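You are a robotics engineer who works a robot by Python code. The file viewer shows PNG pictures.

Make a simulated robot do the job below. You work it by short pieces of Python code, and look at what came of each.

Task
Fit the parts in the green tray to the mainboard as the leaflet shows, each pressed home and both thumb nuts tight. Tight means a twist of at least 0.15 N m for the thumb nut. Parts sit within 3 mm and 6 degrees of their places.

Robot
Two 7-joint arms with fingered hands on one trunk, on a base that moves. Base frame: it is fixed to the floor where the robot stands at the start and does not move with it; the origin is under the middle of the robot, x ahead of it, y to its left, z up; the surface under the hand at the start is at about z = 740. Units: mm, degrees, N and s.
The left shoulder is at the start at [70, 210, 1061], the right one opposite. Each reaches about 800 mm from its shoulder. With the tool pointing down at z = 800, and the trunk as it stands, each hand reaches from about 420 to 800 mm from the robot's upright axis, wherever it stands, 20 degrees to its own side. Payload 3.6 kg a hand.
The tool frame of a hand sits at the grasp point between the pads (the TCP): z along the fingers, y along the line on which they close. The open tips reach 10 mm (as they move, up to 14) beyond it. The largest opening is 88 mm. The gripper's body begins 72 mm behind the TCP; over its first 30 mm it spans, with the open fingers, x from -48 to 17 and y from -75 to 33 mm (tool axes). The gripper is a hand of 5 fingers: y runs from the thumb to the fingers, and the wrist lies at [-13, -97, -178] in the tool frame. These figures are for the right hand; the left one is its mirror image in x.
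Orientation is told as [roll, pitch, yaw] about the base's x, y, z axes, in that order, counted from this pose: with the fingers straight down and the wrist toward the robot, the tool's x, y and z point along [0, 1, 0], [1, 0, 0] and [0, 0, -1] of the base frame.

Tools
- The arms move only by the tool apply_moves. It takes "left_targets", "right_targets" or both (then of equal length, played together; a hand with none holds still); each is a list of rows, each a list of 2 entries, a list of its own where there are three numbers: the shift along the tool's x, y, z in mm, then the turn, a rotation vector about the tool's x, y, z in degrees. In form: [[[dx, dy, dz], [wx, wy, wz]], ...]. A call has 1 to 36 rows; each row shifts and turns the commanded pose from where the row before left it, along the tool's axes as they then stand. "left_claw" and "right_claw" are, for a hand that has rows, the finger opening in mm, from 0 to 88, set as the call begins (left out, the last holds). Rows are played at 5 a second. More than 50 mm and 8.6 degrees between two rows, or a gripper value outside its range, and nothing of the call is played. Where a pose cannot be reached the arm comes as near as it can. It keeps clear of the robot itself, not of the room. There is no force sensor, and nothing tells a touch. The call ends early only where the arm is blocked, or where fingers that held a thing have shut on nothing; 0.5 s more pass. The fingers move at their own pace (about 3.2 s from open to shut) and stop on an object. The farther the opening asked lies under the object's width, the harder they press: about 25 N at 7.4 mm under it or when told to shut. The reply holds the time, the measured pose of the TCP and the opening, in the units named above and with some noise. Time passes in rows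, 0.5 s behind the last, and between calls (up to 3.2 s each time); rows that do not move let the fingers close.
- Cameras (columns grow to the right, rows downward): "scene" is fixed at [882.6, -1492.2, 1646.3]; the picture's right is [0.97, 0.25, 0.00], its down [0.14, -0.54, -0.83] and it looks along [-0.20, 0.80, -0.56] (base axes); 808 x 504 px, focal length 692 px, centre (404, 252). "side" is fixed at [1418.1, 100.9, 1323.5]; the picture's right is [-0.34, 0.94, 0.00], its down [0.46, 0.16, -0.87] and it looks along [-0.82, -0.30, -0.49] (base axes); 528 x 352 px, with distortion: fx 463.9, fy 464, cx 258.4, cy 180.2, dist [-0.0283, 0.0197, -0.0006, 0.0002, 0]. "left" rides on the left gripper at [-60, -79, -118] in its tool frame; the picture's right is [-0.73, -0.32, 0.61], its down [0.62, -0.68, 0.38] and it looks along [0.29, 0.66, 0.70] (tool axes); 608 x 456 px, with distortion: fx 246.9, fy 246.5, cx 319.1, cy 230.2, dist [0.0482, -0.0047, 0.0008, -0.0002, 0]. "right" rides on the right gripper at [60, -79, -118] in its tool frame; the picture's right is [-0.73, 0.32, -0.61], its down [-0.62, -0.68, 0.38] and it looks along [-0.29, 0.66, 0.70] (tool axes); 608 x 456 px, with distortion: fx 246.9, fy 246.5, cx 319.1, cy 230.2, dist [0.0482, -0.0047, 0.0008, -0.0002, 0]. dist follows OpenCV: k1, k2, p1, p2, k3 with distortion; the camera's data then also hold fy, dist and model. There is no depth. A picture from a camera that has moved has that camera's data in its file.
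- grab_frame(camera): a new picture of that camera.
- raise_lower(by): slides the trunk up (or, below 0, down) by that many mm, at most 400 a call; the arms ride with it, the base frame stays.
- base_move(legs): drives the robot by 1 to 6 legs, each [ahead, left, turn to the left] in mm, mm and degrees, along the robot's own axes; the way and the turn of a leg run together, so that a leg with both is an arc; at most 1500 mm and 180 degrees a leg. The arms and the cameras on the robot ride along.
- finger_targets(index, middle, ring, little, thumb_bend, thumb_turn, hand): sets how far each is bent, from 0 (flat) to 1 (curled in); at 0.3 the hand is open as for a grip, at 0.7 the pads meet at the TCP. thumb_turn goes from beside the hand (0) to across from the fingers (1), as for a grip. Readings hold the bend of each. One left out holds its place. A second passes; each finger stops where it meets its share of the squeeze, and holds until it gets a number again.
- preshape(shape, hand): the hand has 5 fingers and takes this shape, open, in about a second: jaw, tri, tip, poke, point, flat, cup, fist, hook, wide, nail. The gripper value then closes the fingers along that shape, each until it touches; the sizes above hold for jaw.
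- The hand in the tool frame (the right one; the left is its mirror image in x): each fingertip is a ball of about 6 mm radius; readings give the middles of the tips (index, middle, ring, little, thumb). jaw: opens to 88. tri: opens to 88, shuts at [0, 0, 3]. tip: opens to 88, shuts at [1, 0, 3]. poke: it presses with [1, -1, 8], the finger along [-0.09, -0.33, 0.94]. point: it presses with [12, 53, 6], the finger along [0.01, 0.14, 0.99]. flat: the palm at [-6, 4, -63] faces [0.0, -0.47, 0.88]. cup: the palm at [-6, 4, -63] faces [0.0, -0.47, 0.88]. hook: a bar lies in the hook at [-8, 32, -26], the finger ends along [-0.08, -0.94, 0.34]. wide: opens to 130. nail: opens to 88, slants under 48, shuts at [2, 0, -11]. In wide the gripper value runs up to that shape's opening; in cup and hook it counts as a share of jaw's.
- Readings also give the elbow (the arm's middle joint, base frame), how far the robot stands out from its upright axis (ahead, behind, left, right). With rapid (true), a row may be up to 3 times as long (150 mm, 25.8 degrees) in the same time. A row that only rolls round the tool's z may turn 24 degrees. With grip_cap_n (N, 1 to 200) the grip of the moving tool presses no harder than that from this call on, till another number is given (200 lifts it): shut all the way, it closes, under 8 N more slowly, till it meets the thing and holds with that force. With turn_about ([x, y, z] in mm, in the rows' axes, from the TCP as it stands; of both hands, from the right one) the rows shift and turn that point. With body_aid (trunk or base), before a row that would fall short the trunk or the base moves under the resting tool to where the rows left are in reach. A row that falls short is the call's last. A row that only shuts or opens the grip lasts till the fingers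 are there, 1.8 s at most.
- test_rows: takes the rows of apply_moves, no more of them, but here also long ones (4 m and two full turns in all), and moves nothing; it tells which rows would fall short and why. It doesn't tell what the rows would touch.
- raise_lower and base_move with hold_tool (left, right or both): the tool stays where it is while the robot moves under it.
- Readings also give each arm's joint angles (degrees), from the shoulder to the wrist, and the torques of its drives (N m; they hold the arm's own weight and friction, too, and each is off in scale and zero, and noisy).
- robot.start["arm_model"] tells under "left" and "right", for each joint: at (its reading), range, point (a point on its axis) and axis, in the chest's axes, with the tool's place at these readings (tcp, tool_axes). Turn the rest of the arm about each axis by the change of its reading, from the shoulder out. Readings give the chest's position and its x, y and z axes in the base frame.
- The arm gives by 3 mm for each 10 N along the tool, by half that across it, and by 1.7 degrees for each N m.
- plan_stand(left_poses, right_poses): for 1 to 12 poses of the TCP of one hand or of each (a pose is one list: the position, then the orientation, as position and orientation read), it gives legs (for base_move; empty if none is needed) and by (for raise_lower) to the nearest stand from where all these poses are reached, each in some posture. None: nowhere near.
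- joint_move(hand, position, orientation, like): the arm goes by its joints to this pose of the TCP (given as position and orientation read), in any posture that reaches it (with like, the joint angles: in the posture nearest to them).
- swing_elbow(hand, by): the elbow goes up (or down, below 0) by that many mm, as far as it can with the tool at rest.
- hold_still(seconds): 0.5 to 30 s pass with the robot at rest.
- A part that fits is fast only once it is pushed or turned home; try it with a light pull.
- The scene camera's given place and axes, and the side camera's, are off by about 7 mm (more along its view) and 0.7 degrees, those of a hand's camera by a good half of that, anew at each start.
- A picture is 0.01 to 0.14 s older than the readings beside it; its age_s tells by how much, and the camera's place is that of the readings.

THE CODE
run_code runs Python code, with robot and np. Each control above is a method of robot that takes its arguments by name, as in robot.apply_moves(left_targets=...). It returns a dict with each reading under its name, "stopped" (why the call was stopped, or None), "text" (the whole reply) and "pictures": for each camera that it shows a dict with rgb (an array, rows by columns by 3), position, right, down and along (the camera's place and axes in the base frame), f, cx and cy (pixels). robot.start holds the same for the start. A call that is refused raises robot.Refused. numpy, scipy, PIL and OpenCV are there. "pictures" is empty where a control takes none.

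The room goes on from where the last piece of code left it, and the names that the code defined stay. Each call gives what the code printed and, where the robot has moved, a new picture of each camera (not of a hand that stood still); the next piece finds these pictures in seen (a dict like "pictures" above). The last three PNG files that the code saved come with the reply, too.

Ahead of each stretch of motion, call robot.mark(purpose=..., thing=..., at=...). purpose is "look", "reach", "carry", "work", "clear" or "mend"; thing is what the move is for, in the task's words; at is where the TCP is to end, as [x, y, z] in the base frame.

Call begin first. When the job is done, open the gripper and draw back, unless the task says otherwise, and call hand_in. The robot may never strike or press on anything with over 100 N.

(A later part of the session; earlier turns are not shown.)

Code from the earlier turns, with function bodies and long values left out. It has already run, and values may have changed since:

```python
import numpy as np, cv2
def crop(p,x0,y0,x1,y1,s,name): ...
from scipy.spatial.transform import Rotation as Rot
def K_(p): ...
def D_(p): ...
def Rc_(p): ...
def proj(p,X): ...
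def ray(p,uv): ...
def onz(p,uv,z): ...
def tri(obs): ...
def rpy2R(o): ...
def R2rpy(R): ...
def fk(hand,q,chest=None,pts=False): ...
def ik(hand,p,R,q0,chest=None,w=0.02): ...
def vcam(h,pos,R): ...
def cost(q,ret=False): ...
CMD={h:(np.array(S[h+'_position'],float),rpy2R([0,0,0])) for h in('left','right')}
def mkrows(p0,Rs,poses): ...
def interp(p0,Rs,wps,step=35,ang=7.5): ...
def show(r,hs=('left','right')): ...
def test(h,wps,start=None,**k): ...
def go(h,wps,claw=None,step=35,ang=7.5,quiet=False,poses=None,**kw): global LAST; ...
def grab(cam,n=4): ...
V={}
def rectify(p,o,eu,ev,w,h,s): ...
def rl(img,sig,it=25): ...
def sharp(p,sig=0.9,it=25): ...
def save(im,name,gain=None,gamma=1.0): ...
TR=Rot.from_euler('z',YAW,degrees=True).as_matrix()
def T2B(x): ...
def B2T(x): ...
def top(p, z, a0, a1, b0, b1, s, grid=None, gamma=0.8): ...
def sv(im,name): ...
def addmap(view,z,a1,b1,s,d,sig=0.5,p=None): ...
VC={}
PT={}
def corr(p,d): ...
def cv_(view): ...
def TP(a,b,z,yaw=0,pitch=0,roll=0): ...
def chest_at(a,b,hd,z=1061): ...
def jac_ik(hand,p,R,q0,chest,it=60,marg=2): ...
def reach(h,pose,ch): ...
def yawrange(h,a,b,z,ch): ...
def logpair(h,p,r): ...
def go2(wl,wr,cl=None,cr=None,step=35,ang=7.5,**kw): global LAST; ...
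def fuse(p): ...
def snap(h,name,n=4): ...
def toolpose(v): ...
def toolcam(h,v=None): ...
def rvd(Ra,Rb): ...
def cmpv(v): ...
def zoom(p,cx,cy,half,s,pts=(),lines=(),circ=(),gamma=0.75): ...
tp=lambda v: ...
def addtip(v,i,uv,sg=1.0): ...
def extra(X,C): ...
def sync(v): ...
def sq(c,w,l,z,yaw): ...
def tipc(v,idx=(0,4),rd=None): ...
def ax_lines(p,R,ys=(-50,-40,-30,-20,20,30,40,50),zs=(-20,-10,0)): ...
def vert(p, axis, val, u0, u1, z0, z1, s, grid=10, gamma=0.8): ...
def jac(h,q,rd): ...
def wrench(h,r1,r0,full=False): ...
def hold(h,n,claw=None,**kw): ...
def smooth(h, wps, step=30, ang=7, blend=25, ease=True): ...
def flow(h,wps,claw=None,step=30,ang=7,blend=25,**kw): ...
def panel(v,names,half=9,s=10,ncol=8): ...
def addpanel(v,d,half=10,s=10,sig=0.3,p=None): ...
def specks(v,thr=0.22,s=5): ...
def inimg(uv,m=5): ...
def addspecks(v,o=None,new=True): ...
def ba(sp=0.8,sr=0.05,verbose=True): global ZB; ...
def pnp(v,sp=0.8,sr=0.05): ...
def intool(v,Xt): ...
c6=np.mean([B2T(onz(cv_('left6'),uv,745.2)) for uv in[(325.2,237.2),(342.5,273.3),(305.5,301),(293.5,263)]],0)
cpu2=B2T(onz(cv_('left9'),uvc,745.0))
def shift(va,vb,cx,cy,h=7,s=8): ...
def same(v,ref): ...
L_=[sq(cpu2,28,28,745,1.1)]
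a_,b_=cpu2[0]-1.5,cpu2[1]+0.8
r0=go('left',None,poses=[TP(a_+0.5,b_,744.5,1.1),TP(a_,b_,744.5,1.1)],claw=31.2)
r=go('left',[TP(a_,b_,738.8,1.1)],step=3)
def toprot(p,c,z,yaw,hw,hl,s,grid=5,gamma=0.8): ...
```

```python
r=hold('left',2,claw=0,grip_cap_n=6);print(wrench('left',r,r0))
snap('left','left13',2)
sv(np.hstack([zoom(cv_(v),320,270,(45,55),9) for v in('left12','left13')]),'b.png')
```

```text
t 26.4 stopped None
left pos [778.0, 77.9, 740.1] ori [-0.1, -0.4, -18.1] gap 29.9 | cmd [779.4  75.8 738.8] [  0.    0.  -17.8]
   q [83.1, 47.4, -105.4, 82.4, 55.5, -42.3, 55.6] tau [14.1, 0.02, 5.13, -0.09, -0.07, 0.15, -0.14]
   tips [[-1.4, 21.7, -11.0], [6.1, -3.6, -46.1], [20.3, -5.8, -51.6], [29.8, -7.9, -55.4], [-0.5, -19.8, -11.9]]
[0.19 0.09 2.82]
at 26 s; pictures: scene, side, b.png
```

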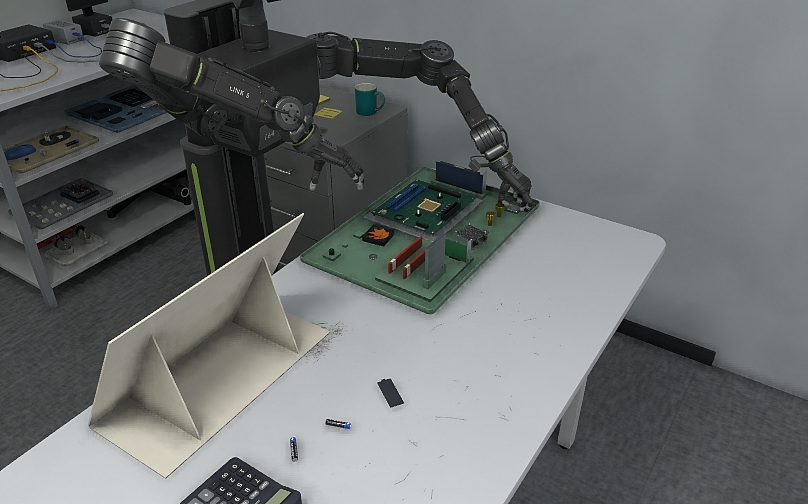

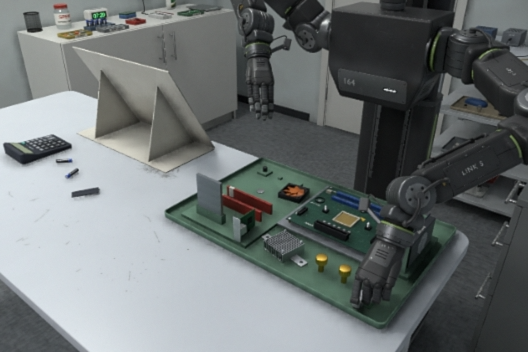

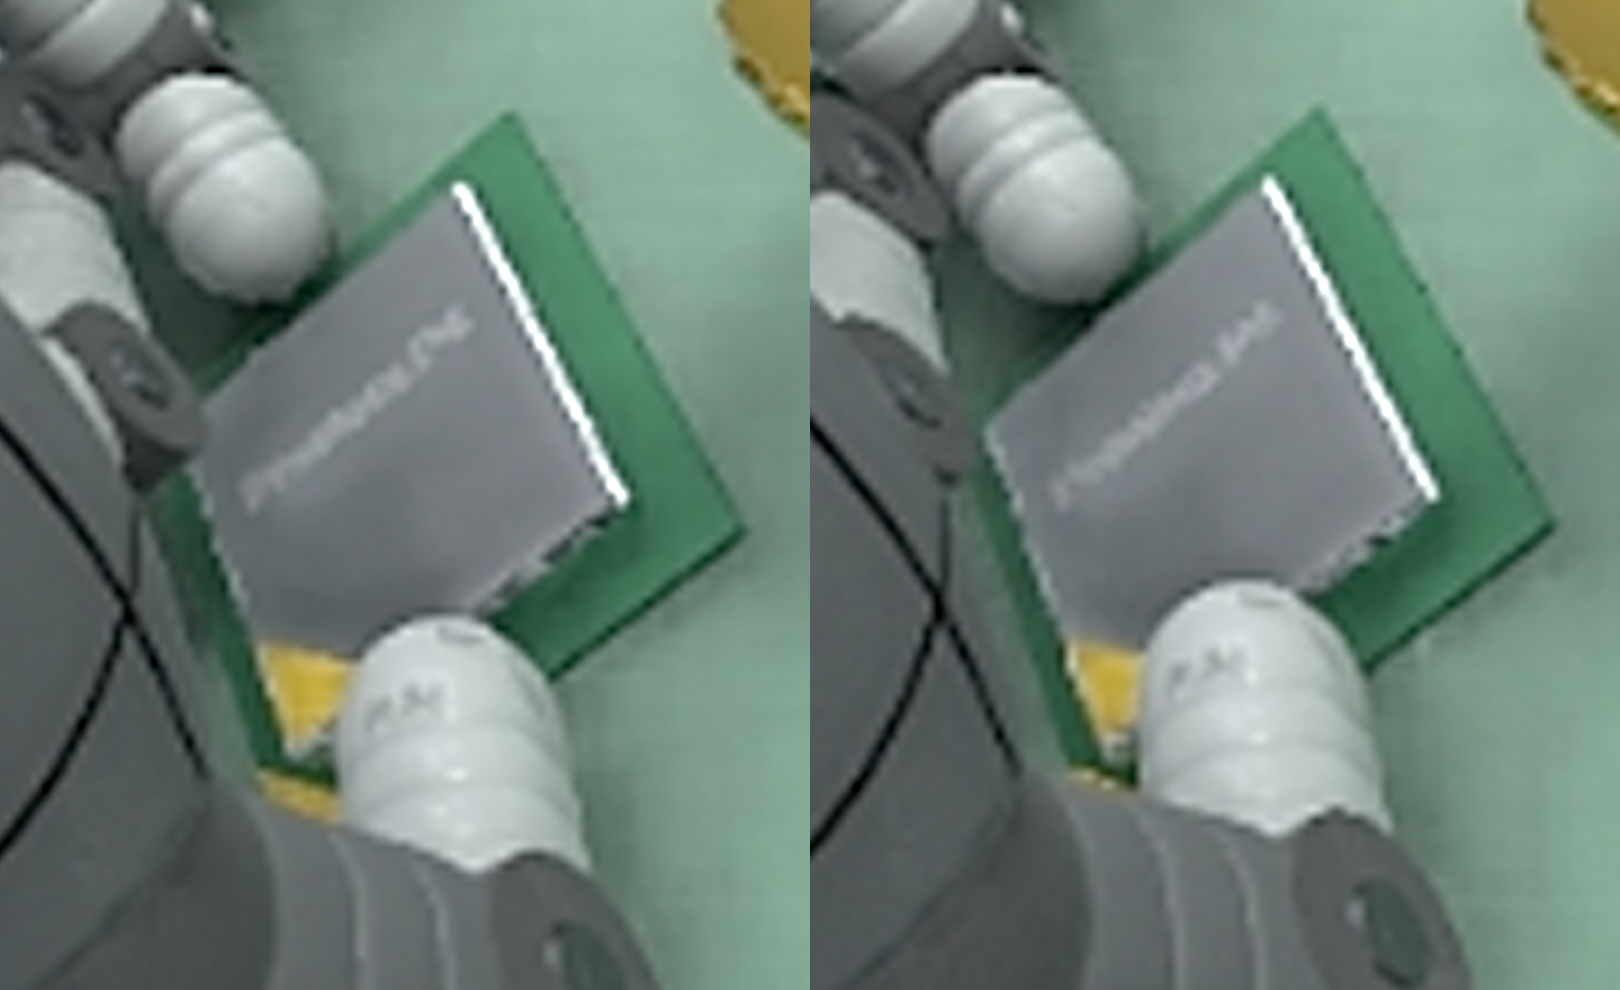

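```python
snap('left','left13b',2)
r=go('left',None,poses=[TP(a_,b_,740.0,1.1),TP(a_,b_,741.2,1.1),TP(a_,b_,741.2,1.1)]);print(wrench('left',r,r0),r['left_bend'])
snap('left','left14',2)
sv(np.hstack([zoom(cv_(v),320,270,(33,50),8) for v in('left13','left13b','left14')]),'b.png')
```

```text
t 28.0 stopped None
left pos [778.5, 76.6, 741.4] ori [-0.1, -0.3, -18.1] gap 29.0 | cmd [779.4  75.8 741.2] [  0.    0.  -17.8]
   q [83.3, 47.7, -105.3, 82.8, 55.6, -42.6, 55.5] tau [16.94, 0.58, 6.04, -0.04, -0.21, 0.29, -0.17]
   tips [[-1.3, 20.9, -10.1], [7.2, -2.6, -48.8], [21.1, -5.0, -55.1], [30.9, -4.7, -59.0], [-0.5, -19.8, -11.9]]
[ 1.17 -0.32 -1.38] [0.66, 1.0, 1.0, 1.0, 0.5, 1.0]
at 28 s; pictures: scene, side, b.png
```

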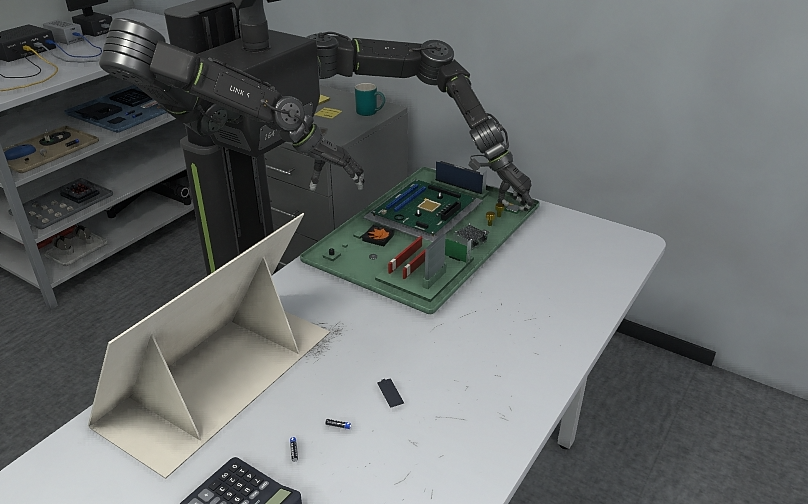

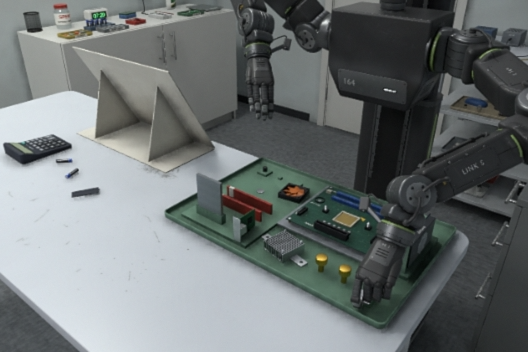

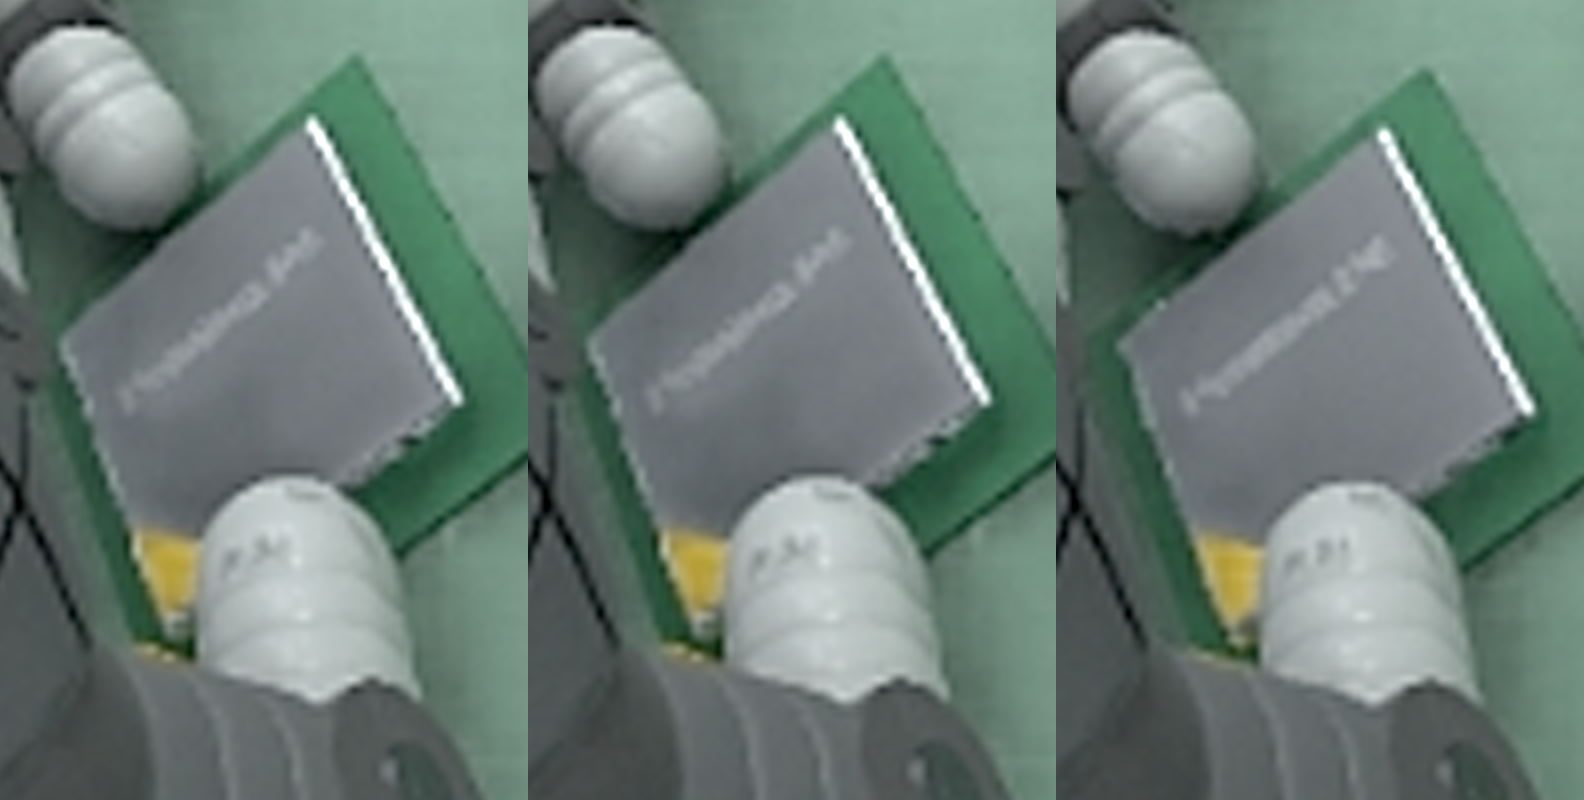

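```python
snap('left','left14b',4)
for nm,(x,y) in dict(index=(302,238),thumb=(325,292),FR=(328,237),NR=(345,271),FL=(298,263),NL=(310,292)).items():print(nm,shift('left13','left14',x,y,4),shift('left14','left14b',x,y,4),'first grip',shift('left6','left7',x,y,4))
sv(np.hstack([zoom(cv_(v),308,246,(16,16),14,gamma=0.5) for v in('left6','left7','left13','left14b')]),'b.png')
sv(np.vstack([top(cv_('left14b'),745.0,150,220,65,140,8,10),panel('left14b',['nut1','nut2','frFL'],10)]),'a.png')
```

```text
index (array([0.75, 0.88]), 0.995) (array([0., 0.]), 0.999) first grip (array([0.5 , 0.38]), 0.994)
thumb (array([0.75, 0.38]), 0.937) (array([0., 0.]), 0.996) first grip (array([0.12, 0.  ]), 0.99)
FR (array([1.88, 1.38]), 0.956) (array([0., 0.]), 1.0) first grip (array([1.5 , 0.62]), 0.944)
NR (array([1.88, 1.25]), 0.966) (array([0., 0.]), 1.0) first grip (array([1.5 , 0.62]), 0.952)
FL (array([ 0.88, -0.12]), 0.86) (array([0., 0.]), 0.999) first grip (array([-0.75,  0.25]), 0.884)
NL (array([0.88, 0.88]), 0.934) (array([0., 0.]), 0.999) first grip (array([ 0.12, -0.12]), 0.971)
at 28 s; pictures: b.png, a.png
```

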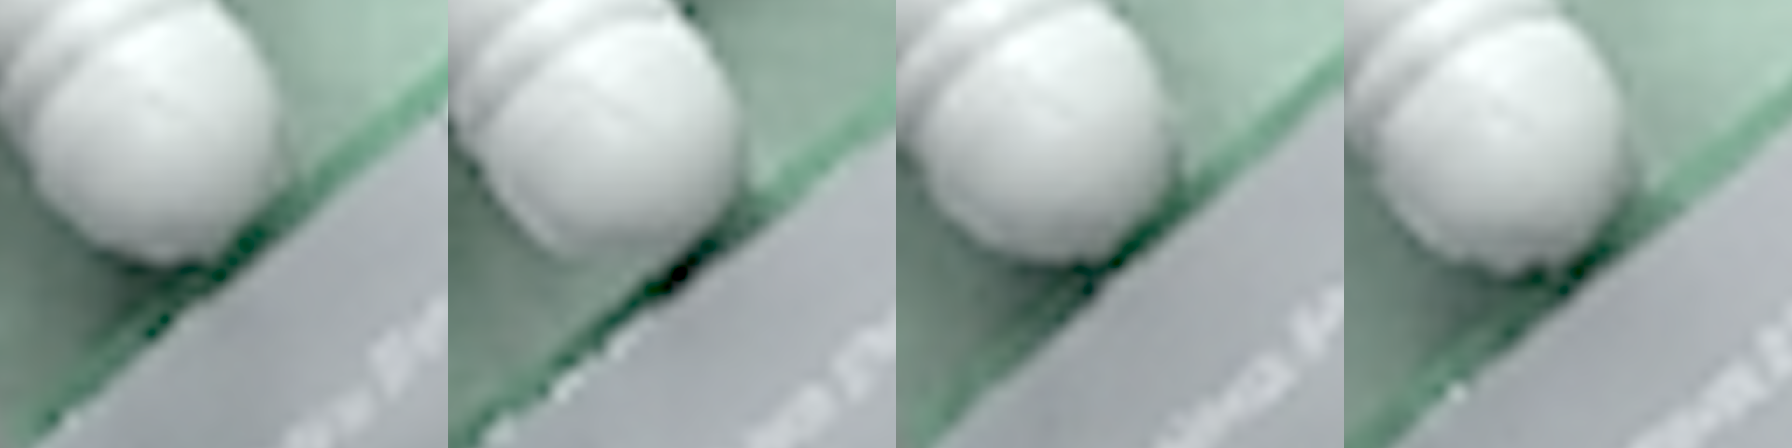

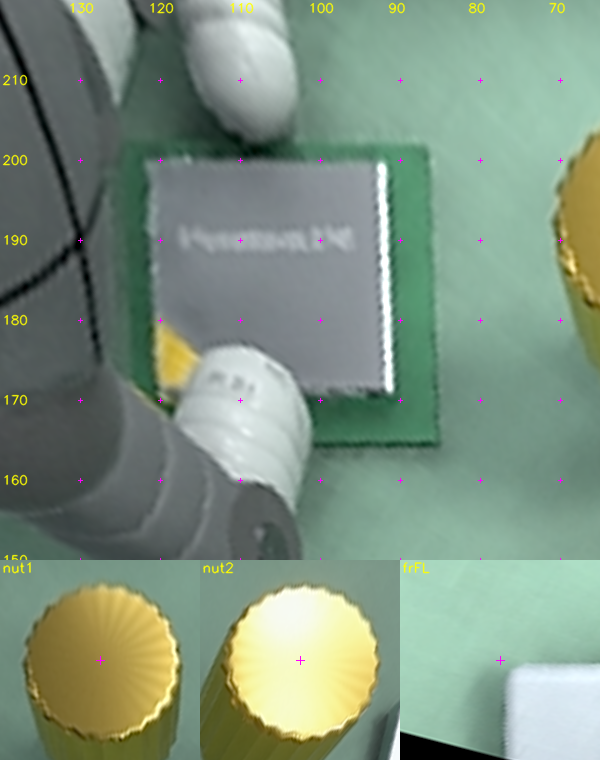

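```python
r=go('left',[TP(a_,b_,747,1.1)],step=3)
snap('left','left15',2)
LAST=r=robot.hold_still(seconds=2.5);show(r,('left',))
snap('left','left16',2)
for nm,(x,y) in dict(index=(302,238),thumb=(325,292),FR=(328,237),NR=(345,271),FL=(298,263),NL=(310,292)).items():print(nm,shift('left14b','left15',x,y,4),shift('left15','left16',x,y,4))
sv(np.hstack([zoom(cv_(v),325,270,(42,50),6.4) for v in('left14b','left15','left16')]),'b.png')
```

```text
t: 28.9
left_position: [779.6, 76.6, 748.1]
left_orientation: [-0.1, -0.3, -18.1]
left_finger_gap: 16.5
left_shape: nail
left_bend: [0.72, 0.94, 0.96, 0.97, 0.5, 1.0]
left_fingertips: [[-2.1, 13.0, -10.0], [6.7, -2.7, -41.4], [20.9, -5.4, -46.5], [31.3, -7.0, -52.7], [-2.2, -15.7, -11.9]]
left_joint angles: [83.9, 47.8, -105.0, 83.1, 56.2, -43.2, 55.0]
left_joint torques: [16.91, -0.66, 5.71, -0.12, -0.29, 0.35, -0.15]
left_elbow: [505.6, 325.5, 1026.5]
right_position: [412.7, -238.8, 931.5]
right_orientation: [0.0, 0.0, 26.2]
right_finger_gap: 87.8
right_shape: jaw
right_bend: [0.3, 0.3, 0.3, 0.3, 0.3, 0.97]
right_fingertips: [[4.4, 49.0, 1.2], [-8.5, 49.9, 3.6], [-23.4, 49.4, -0.9], [-35.8, 47.8, -16.5], [-0.8, -50.0, 0.6]]
right_joint angles: [-19.4, 134.4, 21.2, 140.0, 94.4, -21.9, 31.3]
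right_joint torques: [6.68, 5.54, 3.24, -2.03, 0.02, 0.49, -0.04]
right_elbow: [117.1, -433.1, 1261.5]
left joints allow a turn about the tool's z of: [20.0, -90.0]
trunk travel left (down, up): [-594.0, 346.0]
robot x, y, heading: [98.8, 25.3, -18.6]
stands out: [681.0, 267.0, 490.0, 496.0]
chest position: [95.8, 21.4, 1057.7]
chest axes: [[0.9479, -0.3186, -0.0026], [0.3186, 0.9479, -0.0001], [0.0025, -0.0007, 1.0]]
stopped in row 2 (left hand): the held thing left the tool; the commanded pose is now the measured one
t 28.9 stopped stopped in row 2 (left hand): the held thing left the tool; the commanded pose is now the measured one
left pos [779.6, 76.6, 748.1] ori [-0.1, -0.3, -18.1] gap 16.5 | cmd [779.4  75.8 747. ] [  0.    0.  -17.8]
   q [83.9, 47.8, -105.0, 83.1, 56.2, -43.2, 55.0] tau [16.91, -0.66, 5.71, -0.12, -0.29, 0.35, -0.15]
   tips [[-2.1, 13.0, -10.0], [6.7, -2.7, -41.4], [20.9, -5.4, -46.5], [31.3, -7.0, -52.7], [-2.2, -15.7, -11.9]]
t 31.9 stopped None
left pos [779.5, 76.5, 748.1] ori [-0.1, -0.3, -18.1] gap 0.0 | cmd [779.4  75.8 747. ] [  0.    0.  -17.8]
   q [83.9, 47.8, -105.0, 83.1, 56.2, -43.2, 55.0] tau [16.07, -0.18, 5.7, -0.18, -0.27, 0.36, -0.14]
   tips [[-4.3, 3.0, -10.5], [7.0, -2.4, -45.5], [21.1, -4.8, -50.9], [30.9, -6.3, -55.7], [-2.3, -7.1, -12.7]]
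index (array([1., 4.]), 0.714) (array([4., 4.]), 0.834)
thumb (array([-4.  , -3.12]), 0.081) (array([ 2.25, -2.  ]), 0.513)
FR (array([4., 1.]), 0.468) (array([-2.25,  1.62]), 0.973)
NR (array([4.  , 2.62]), 0.966) (array([0.  , 0.25]), 0.992)
FL (array([-4.  , -2.12]), 0.58) (array([-0.38, -0.25]), 0.629)
NL (array([ 2.88, -4.  ]), 0.332) (array([-4., -4.]), 0.703)
at 32 s; pictures: scene, left, side, b.png
```

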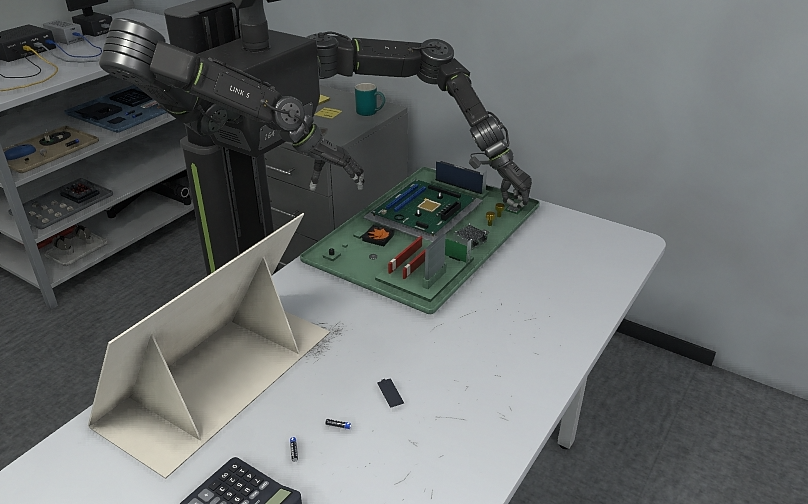

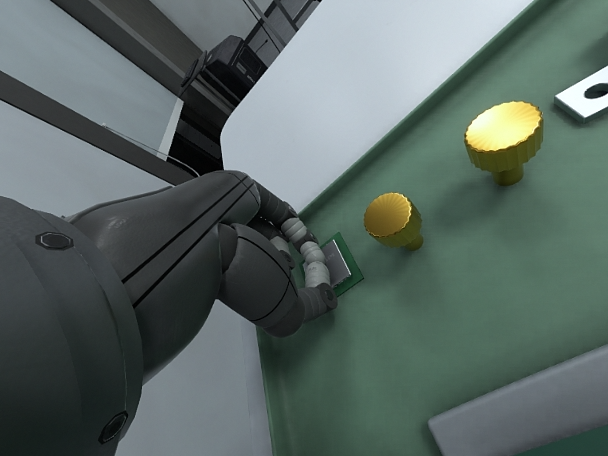

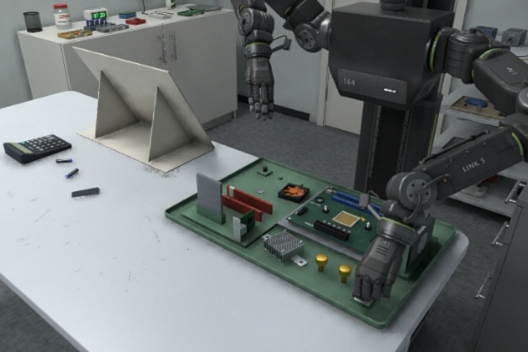

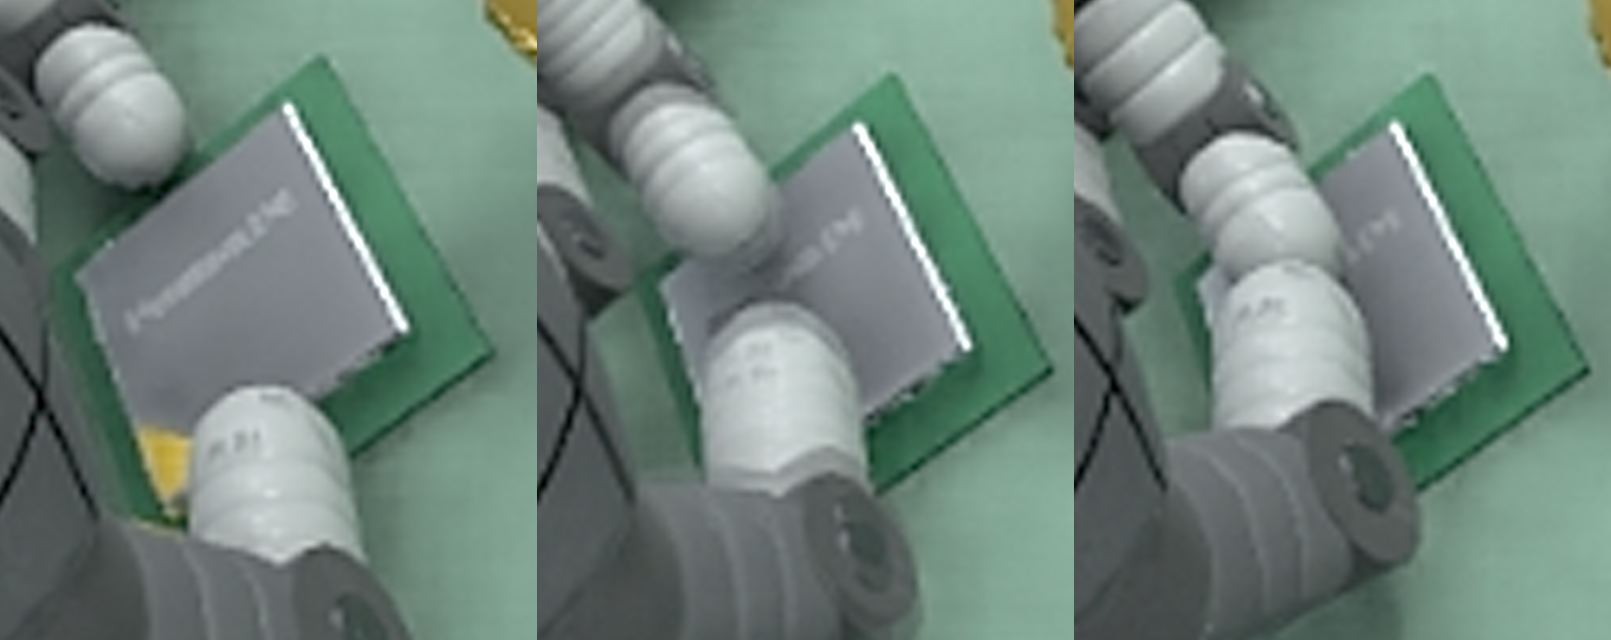

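```python
snap('left','left16',2)
sv(np.vstack([top(cv_('left16'),745.0,150,220,65,140,8,10),panel('left16',['nut1','nut2','frFL'],10)]),'a.png')
CMD['left']=TP(a_,b_,747.3,1.1)[0],toolpose('left16')[1]
r0=go('left',None,poses=[TP(cpu2[0]-2.9,cpu2[1]-1.2,747,1.1)]*6,claw=29,grip_cap_n=200)
snap('left','left17',3)
def shift2(va,vb,cx,cy,h=6,m=8,s=8):
    A_=zoom(V[va],cx,cy,h,s,gamma=1).astype(np.float32);B_=zoom(V[vb],cx,cy,h+m,s,gamma=1).astype(np.float32)
    M=cv2.matchTemplate(B_,A_,cv2.TM_CCOEFF_NORMED);y,x=np.unravel_index(M.argmax(),M.shape);return np.array([x,y])/s-m,round(float(M.max()),3)
print('index',shift2('left11','left17',301,236,7),'thumb',shift2('left11','left17',325,297,7))
sv(np.hstack([np.vstack([top(cv_(v),745.0,150,220,65,140,8,10),panel(v,['nut1','nut2','frFL'],10)]) for v in('left16','left17')]),'a.png')
```

```text
t 33.1 stopped None
left pos [777.6, 74.5, 747.1] ori [-0.1, -0.2, -17.6] gap 28.7 | cmd [777.4  74.3 747. ] [  0.    0.  -17.8]
   q [83.7, 47.8, -104.9, 83.6, 55.5, -43.8, 56.2] tau [16.06, -0.35, 5.83, -0.22, -0.29, 0.33, -0.1]
   tips [[-1.5, 21.5, -11.2], [7.1, -3.4, -39.0], [21.4, -6.1, -46.3], [30.6, -6.7, -52.7], [-1.0, -20.8, -11.4]]
index (array([-0.25, -0.12]), 0.995) thumb (array([-1.25, -3.12]), 0.958)
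at 33 s; pictures: scene, left, side, a.png
```

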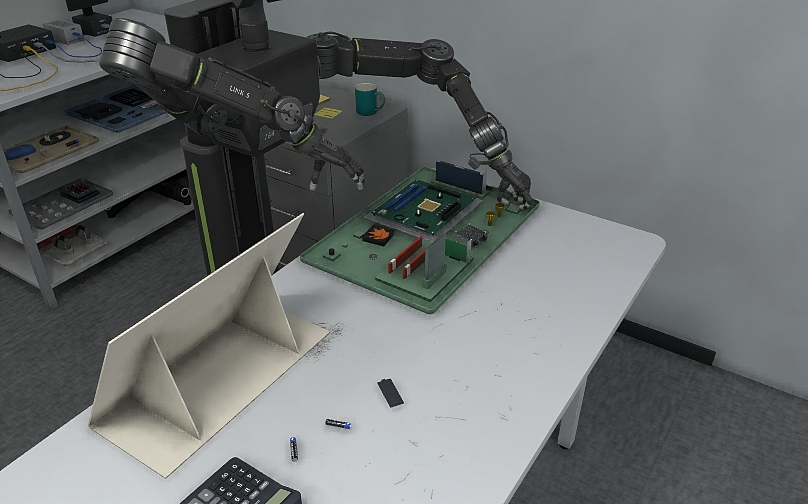

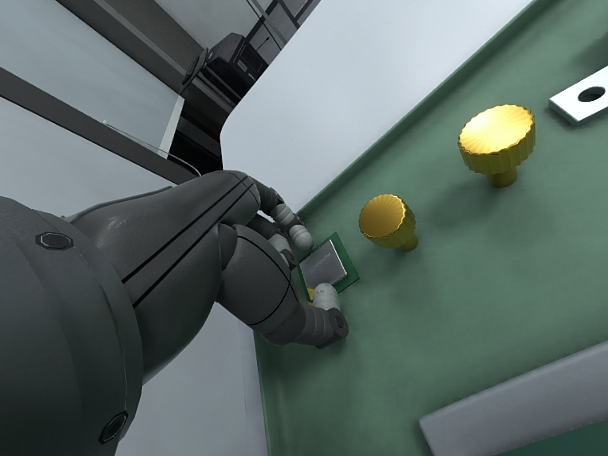

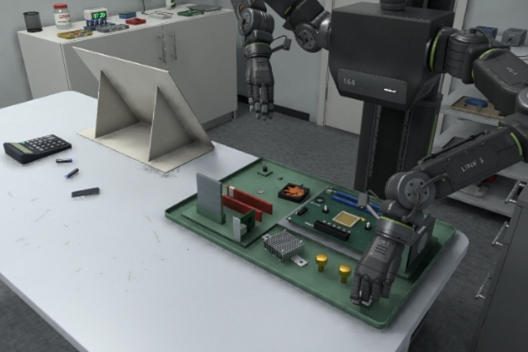

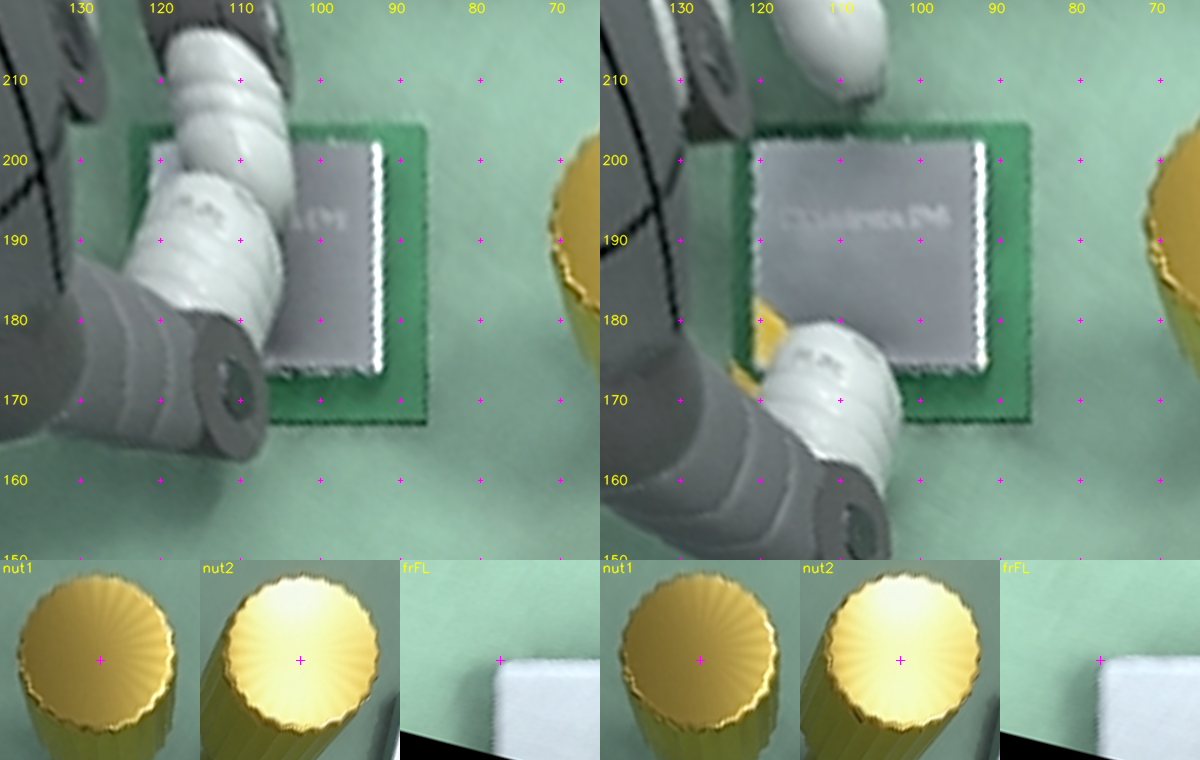

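```python
pv=cv_('left17');uvc=proj(pv,T2B([220-255/8,140-270/8,745.0]))[0]
addpanel('left17',dict(nut1=(100,91),nut2=(102,91),frFL=(97,96)));pnp('left17',sr=0.08)
cpu3=B2T(onz(cv_('left17'),uvc,745.0));print(cpu2,cpu3)
sync('left17');a_,b_=cpu3[0]-3.8,cpu3[1]-1.4
r=go('left',[TP(a_,b_,745.5,0.6),TP(a_,b_,739.3,0.6)],step=3);print(wrench('left',r,r0))
snap('left','left18',3);cmpv('left18')
print('index',shift2('left17','left18',301,236,7),'thumb',shift2('left17','left18',325,295,7))
sv(np.vstack([top(cv_('left18'),745.0,150,220,65,140,8,10),panel('left18',['nut1','nut2','frFL'],10)]),'a.png')
sv(np.hstack([zoom(cv_(v),320,270,(45,55),8) for v in('left12','left18')]),'b.png')
```

```text
left17 pnp n 3 rms px 0.22
left17 tool(T) [183.48 104.4  746.38] read [0.13 0.21 0.72] [-0.   -0.05  0.05] cam [ 0.97 -0.19  1.12] [-0.    0.05  0.09] cmd [0.04 0.   0.62] [ 0.09  0.15 -0.15]
[186.42 105.6  745.  ] [187.09 105.73 745.  ]
t 34.3 stopped None
left pos [777.6, 74.9, 740.9] ori [0.2, 0.1, -18.0] gap 28.8 | cmd [777.2  74.3 739.3] [  0.    0.  -18.3]
   q [83.1, 47.2, -105.0, 82.7, 55.6, -43.3, 55.3] tau [14.49, -0.81, 5.38, -0.02, -0.18, 0.31, -0.11]
   tips [[-1.5, 21.5, -11.2], [7.1, -3.4, -39.0], [21.4, -6.1, -46.3], [30.6, -6.7, -52.7], [-1.0, -20.8, -11.4]]
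[-0.38  0.57  2.2 ]
left18 tool(T) [183.11 104.68 740.74] read [0.37 0.32 0.16] [-0.1  -0.03  0.15] cam [-0.69 -0.59 -0.3 ] [ 0.1   0.03 -0.15] cmd [ 0.18 -0.35 -1.44] [-0.3  -0.14 -0.15]
index (array([-0.25, -0.12]), 0.993) thumb (array([-0.12,  0.  ]), 0.99)
at 34 s; pictures: scene, left, side, a.png, b.png
```

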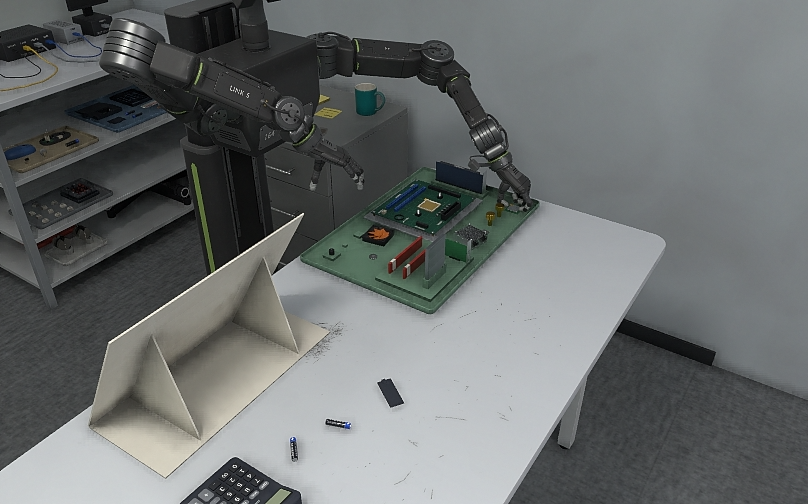

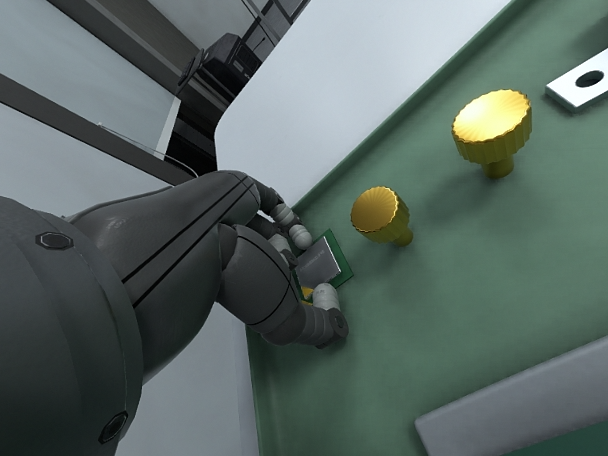

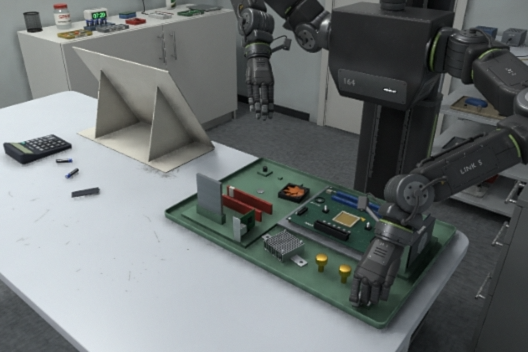

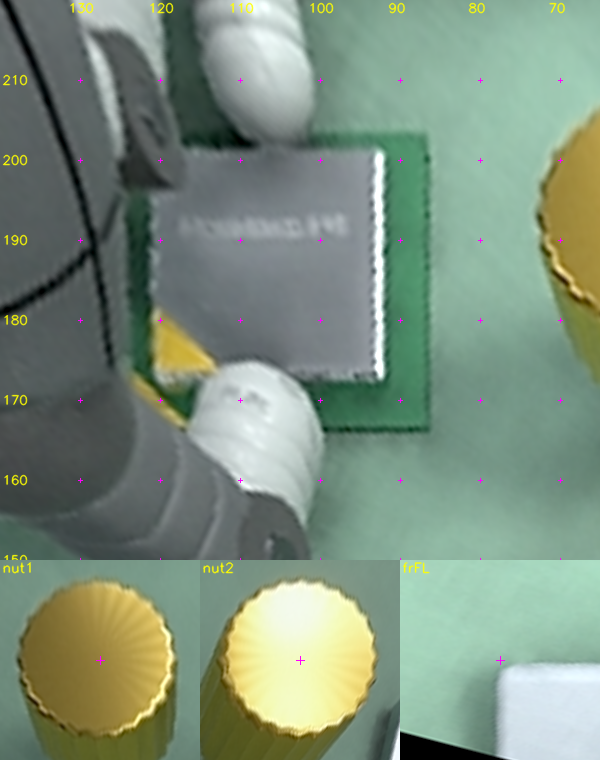

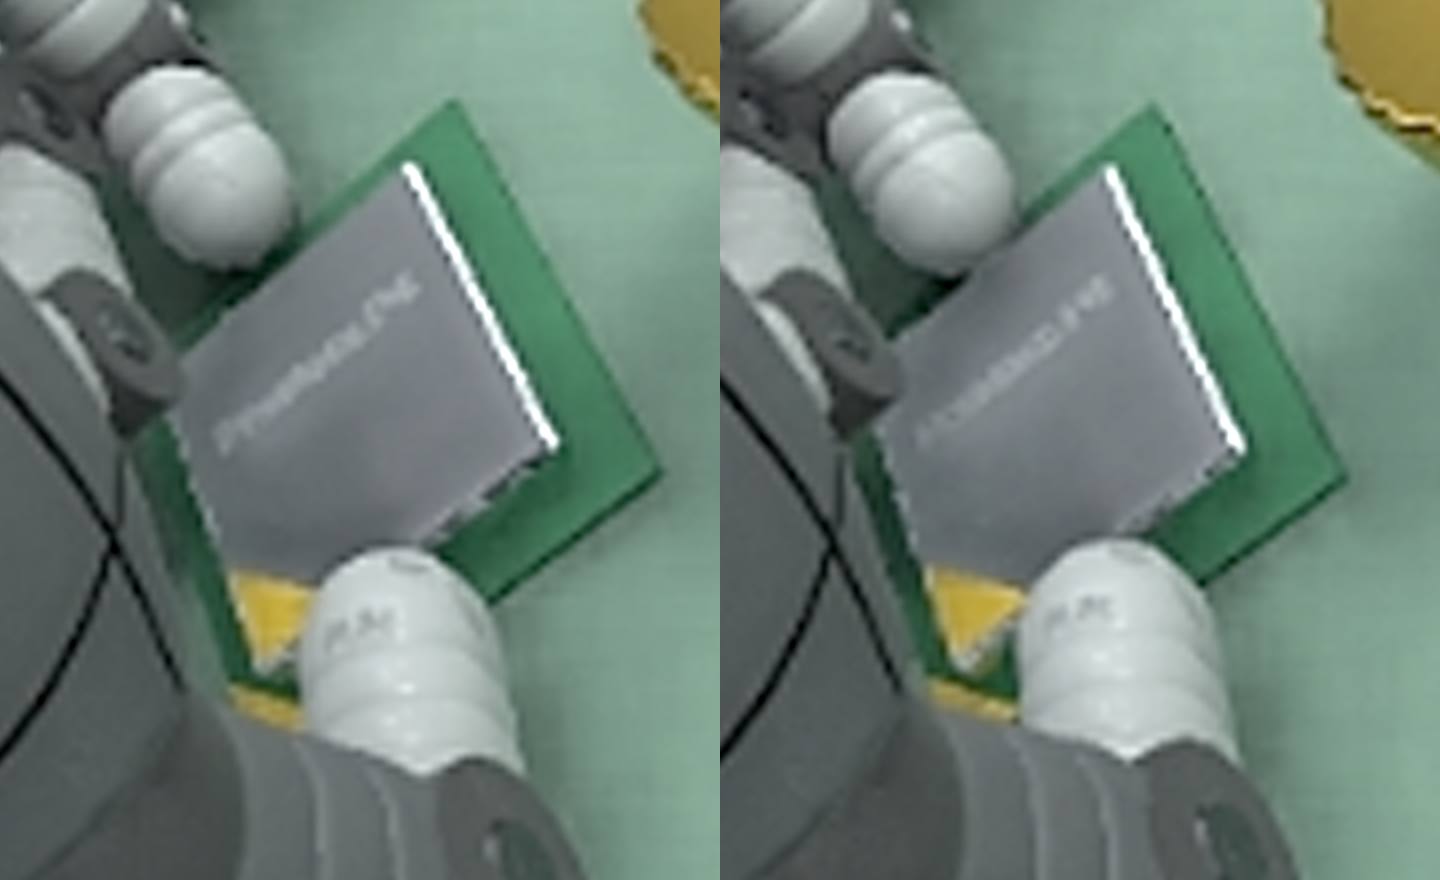

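```python
r=go('left',None,poses=[TP(a_,b_,738.8,0.6)]*3,claw=0,grip_cap_n=6);print(wrench('left',r,r0),r['left_bend'])
snap('left','left19',2)
print('index',shift2('left18','left19',301,236,7),'thumb',shift2('left18','left19',325,295,7))
sv(np.hstack([zoom(cv_(v),320,270,(45,55),8) for v in('left18','left19')]),'b.png')
```

```text
t 35.5 stopped None
left pos [777.5, 74.9, 740.4] ori [0.2, 0.1, -18.0] gap 25.9 | cmd [777.2  74.3 738.8] [  0.    0.  -18.3]
   q [83.0, 47.2, -105.0, 82.7, 55.5, -43.2, 55.4] tau [14.05, 0.04, 4.87, 0.26, -0.04, 0.15, -0.12]
   tips [[-2.3, 19.6, -10.9], [6.8, -3.3, -45.3], [22.0, -6.0, -50.3], [30.6, -6.1, -55.8], [-1.6, -19.3, -12.4]]
[1.24 0.36 2.22] [0.7, 0.97, 0.99, 1.0, 0.5, 1.0]
index (array([1.25, 1.12]), 0.987) thumb (array([-1.25, -4.  ]), 0.958)
at 36 s; pictures: scene, left, side, b.png
```

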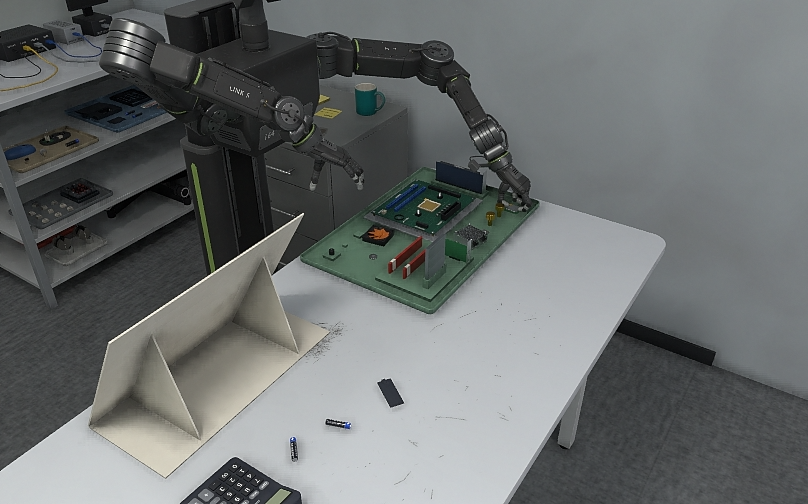

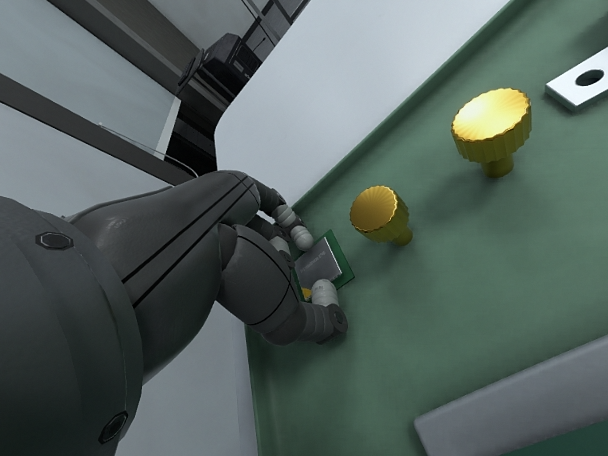

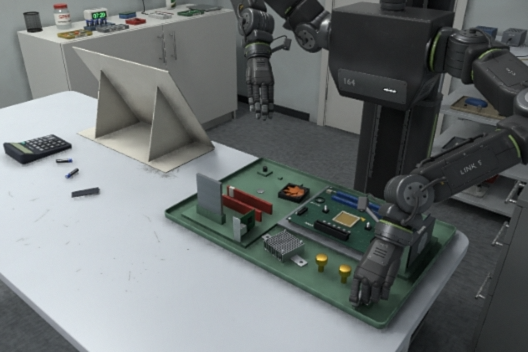

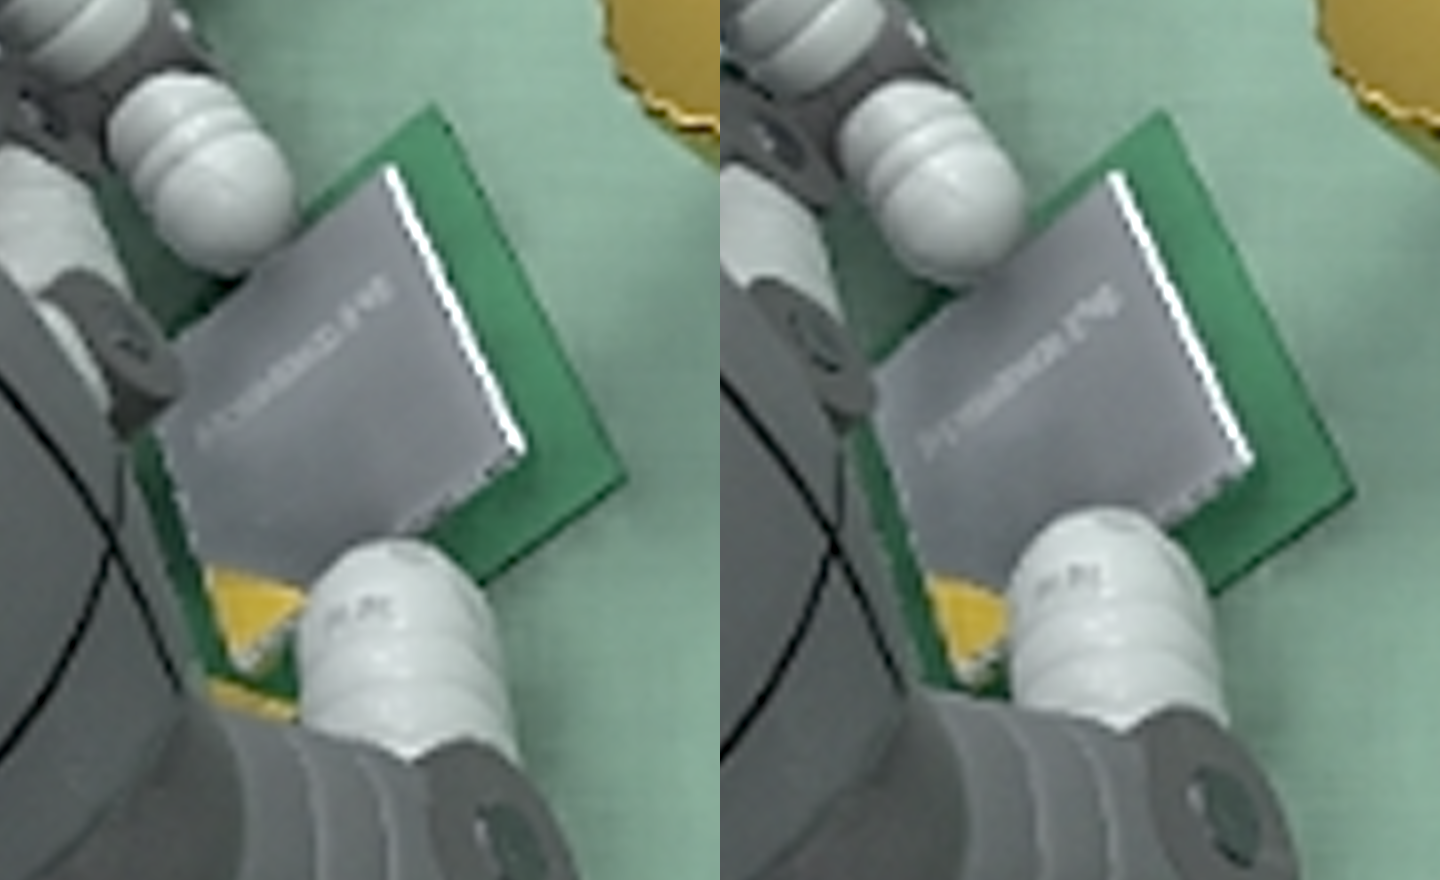

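```python
robot.mark(purpose='carry',thing='processor',at=T2B([10.5,-31.5,764]).round().tolist())
r=go('left',None,poses=[TP(a_,b_,z,0.6) for z in(740.5,742,743.5,745,746,747,748,749)]);print(r['left_bend'])
snap('left','left20',2)
PF=dict(index=(302,238),thumb=(323,288),FR=(324,238),NR=(341,272),FL=(296,262),NL=(306,294))
for nm,(x,y) in PF.items():print(nm,shift2('left19','left20',x,y,4))
sv(np.hstack([zoom(cv_(v),320,270,(45,55),8) for v in('left19','left20')]),'b.png')
```

```text
t 37.5 stopped None
left pos [777.3, 74.5, 749.8] ori [0.3, 0.2, -18.4] gap 24.1 | cmd [777.2  74.3 749. ] [  0.    0.  -18.3]
   q [84.0, 47.8, -104.6, 83.7, 56.3, -44.4, 54.7] tau [16.89, 0.45, 5.98, -0.23, -0.23, 0.26, -0.16]
   tips [[-2.3, 18.9, -10.8], [7.0, -2.1, -49.0], [20.9, -3.7, -54.4], [31.0, -5.2, -59.4], [-1.8, -18.9, -11.3]]
[0.7, 1.0, 1.0, 1.0, 0.5, 1.0]
index (array([0.75, 1.25]), 0.985)
thumb (array([ 1.62, -1.  ]), 0.974)
FR (array([3.38, 2.62]), 0.903)
NR (array([4.75, 1.5 ]), 0.956)
FL (array([-1.25,  1.38]), 0.888)
NL (array([1.  , 0.75]), 0.86)
at 37 s; pictures: scene, left, side, b.png
```

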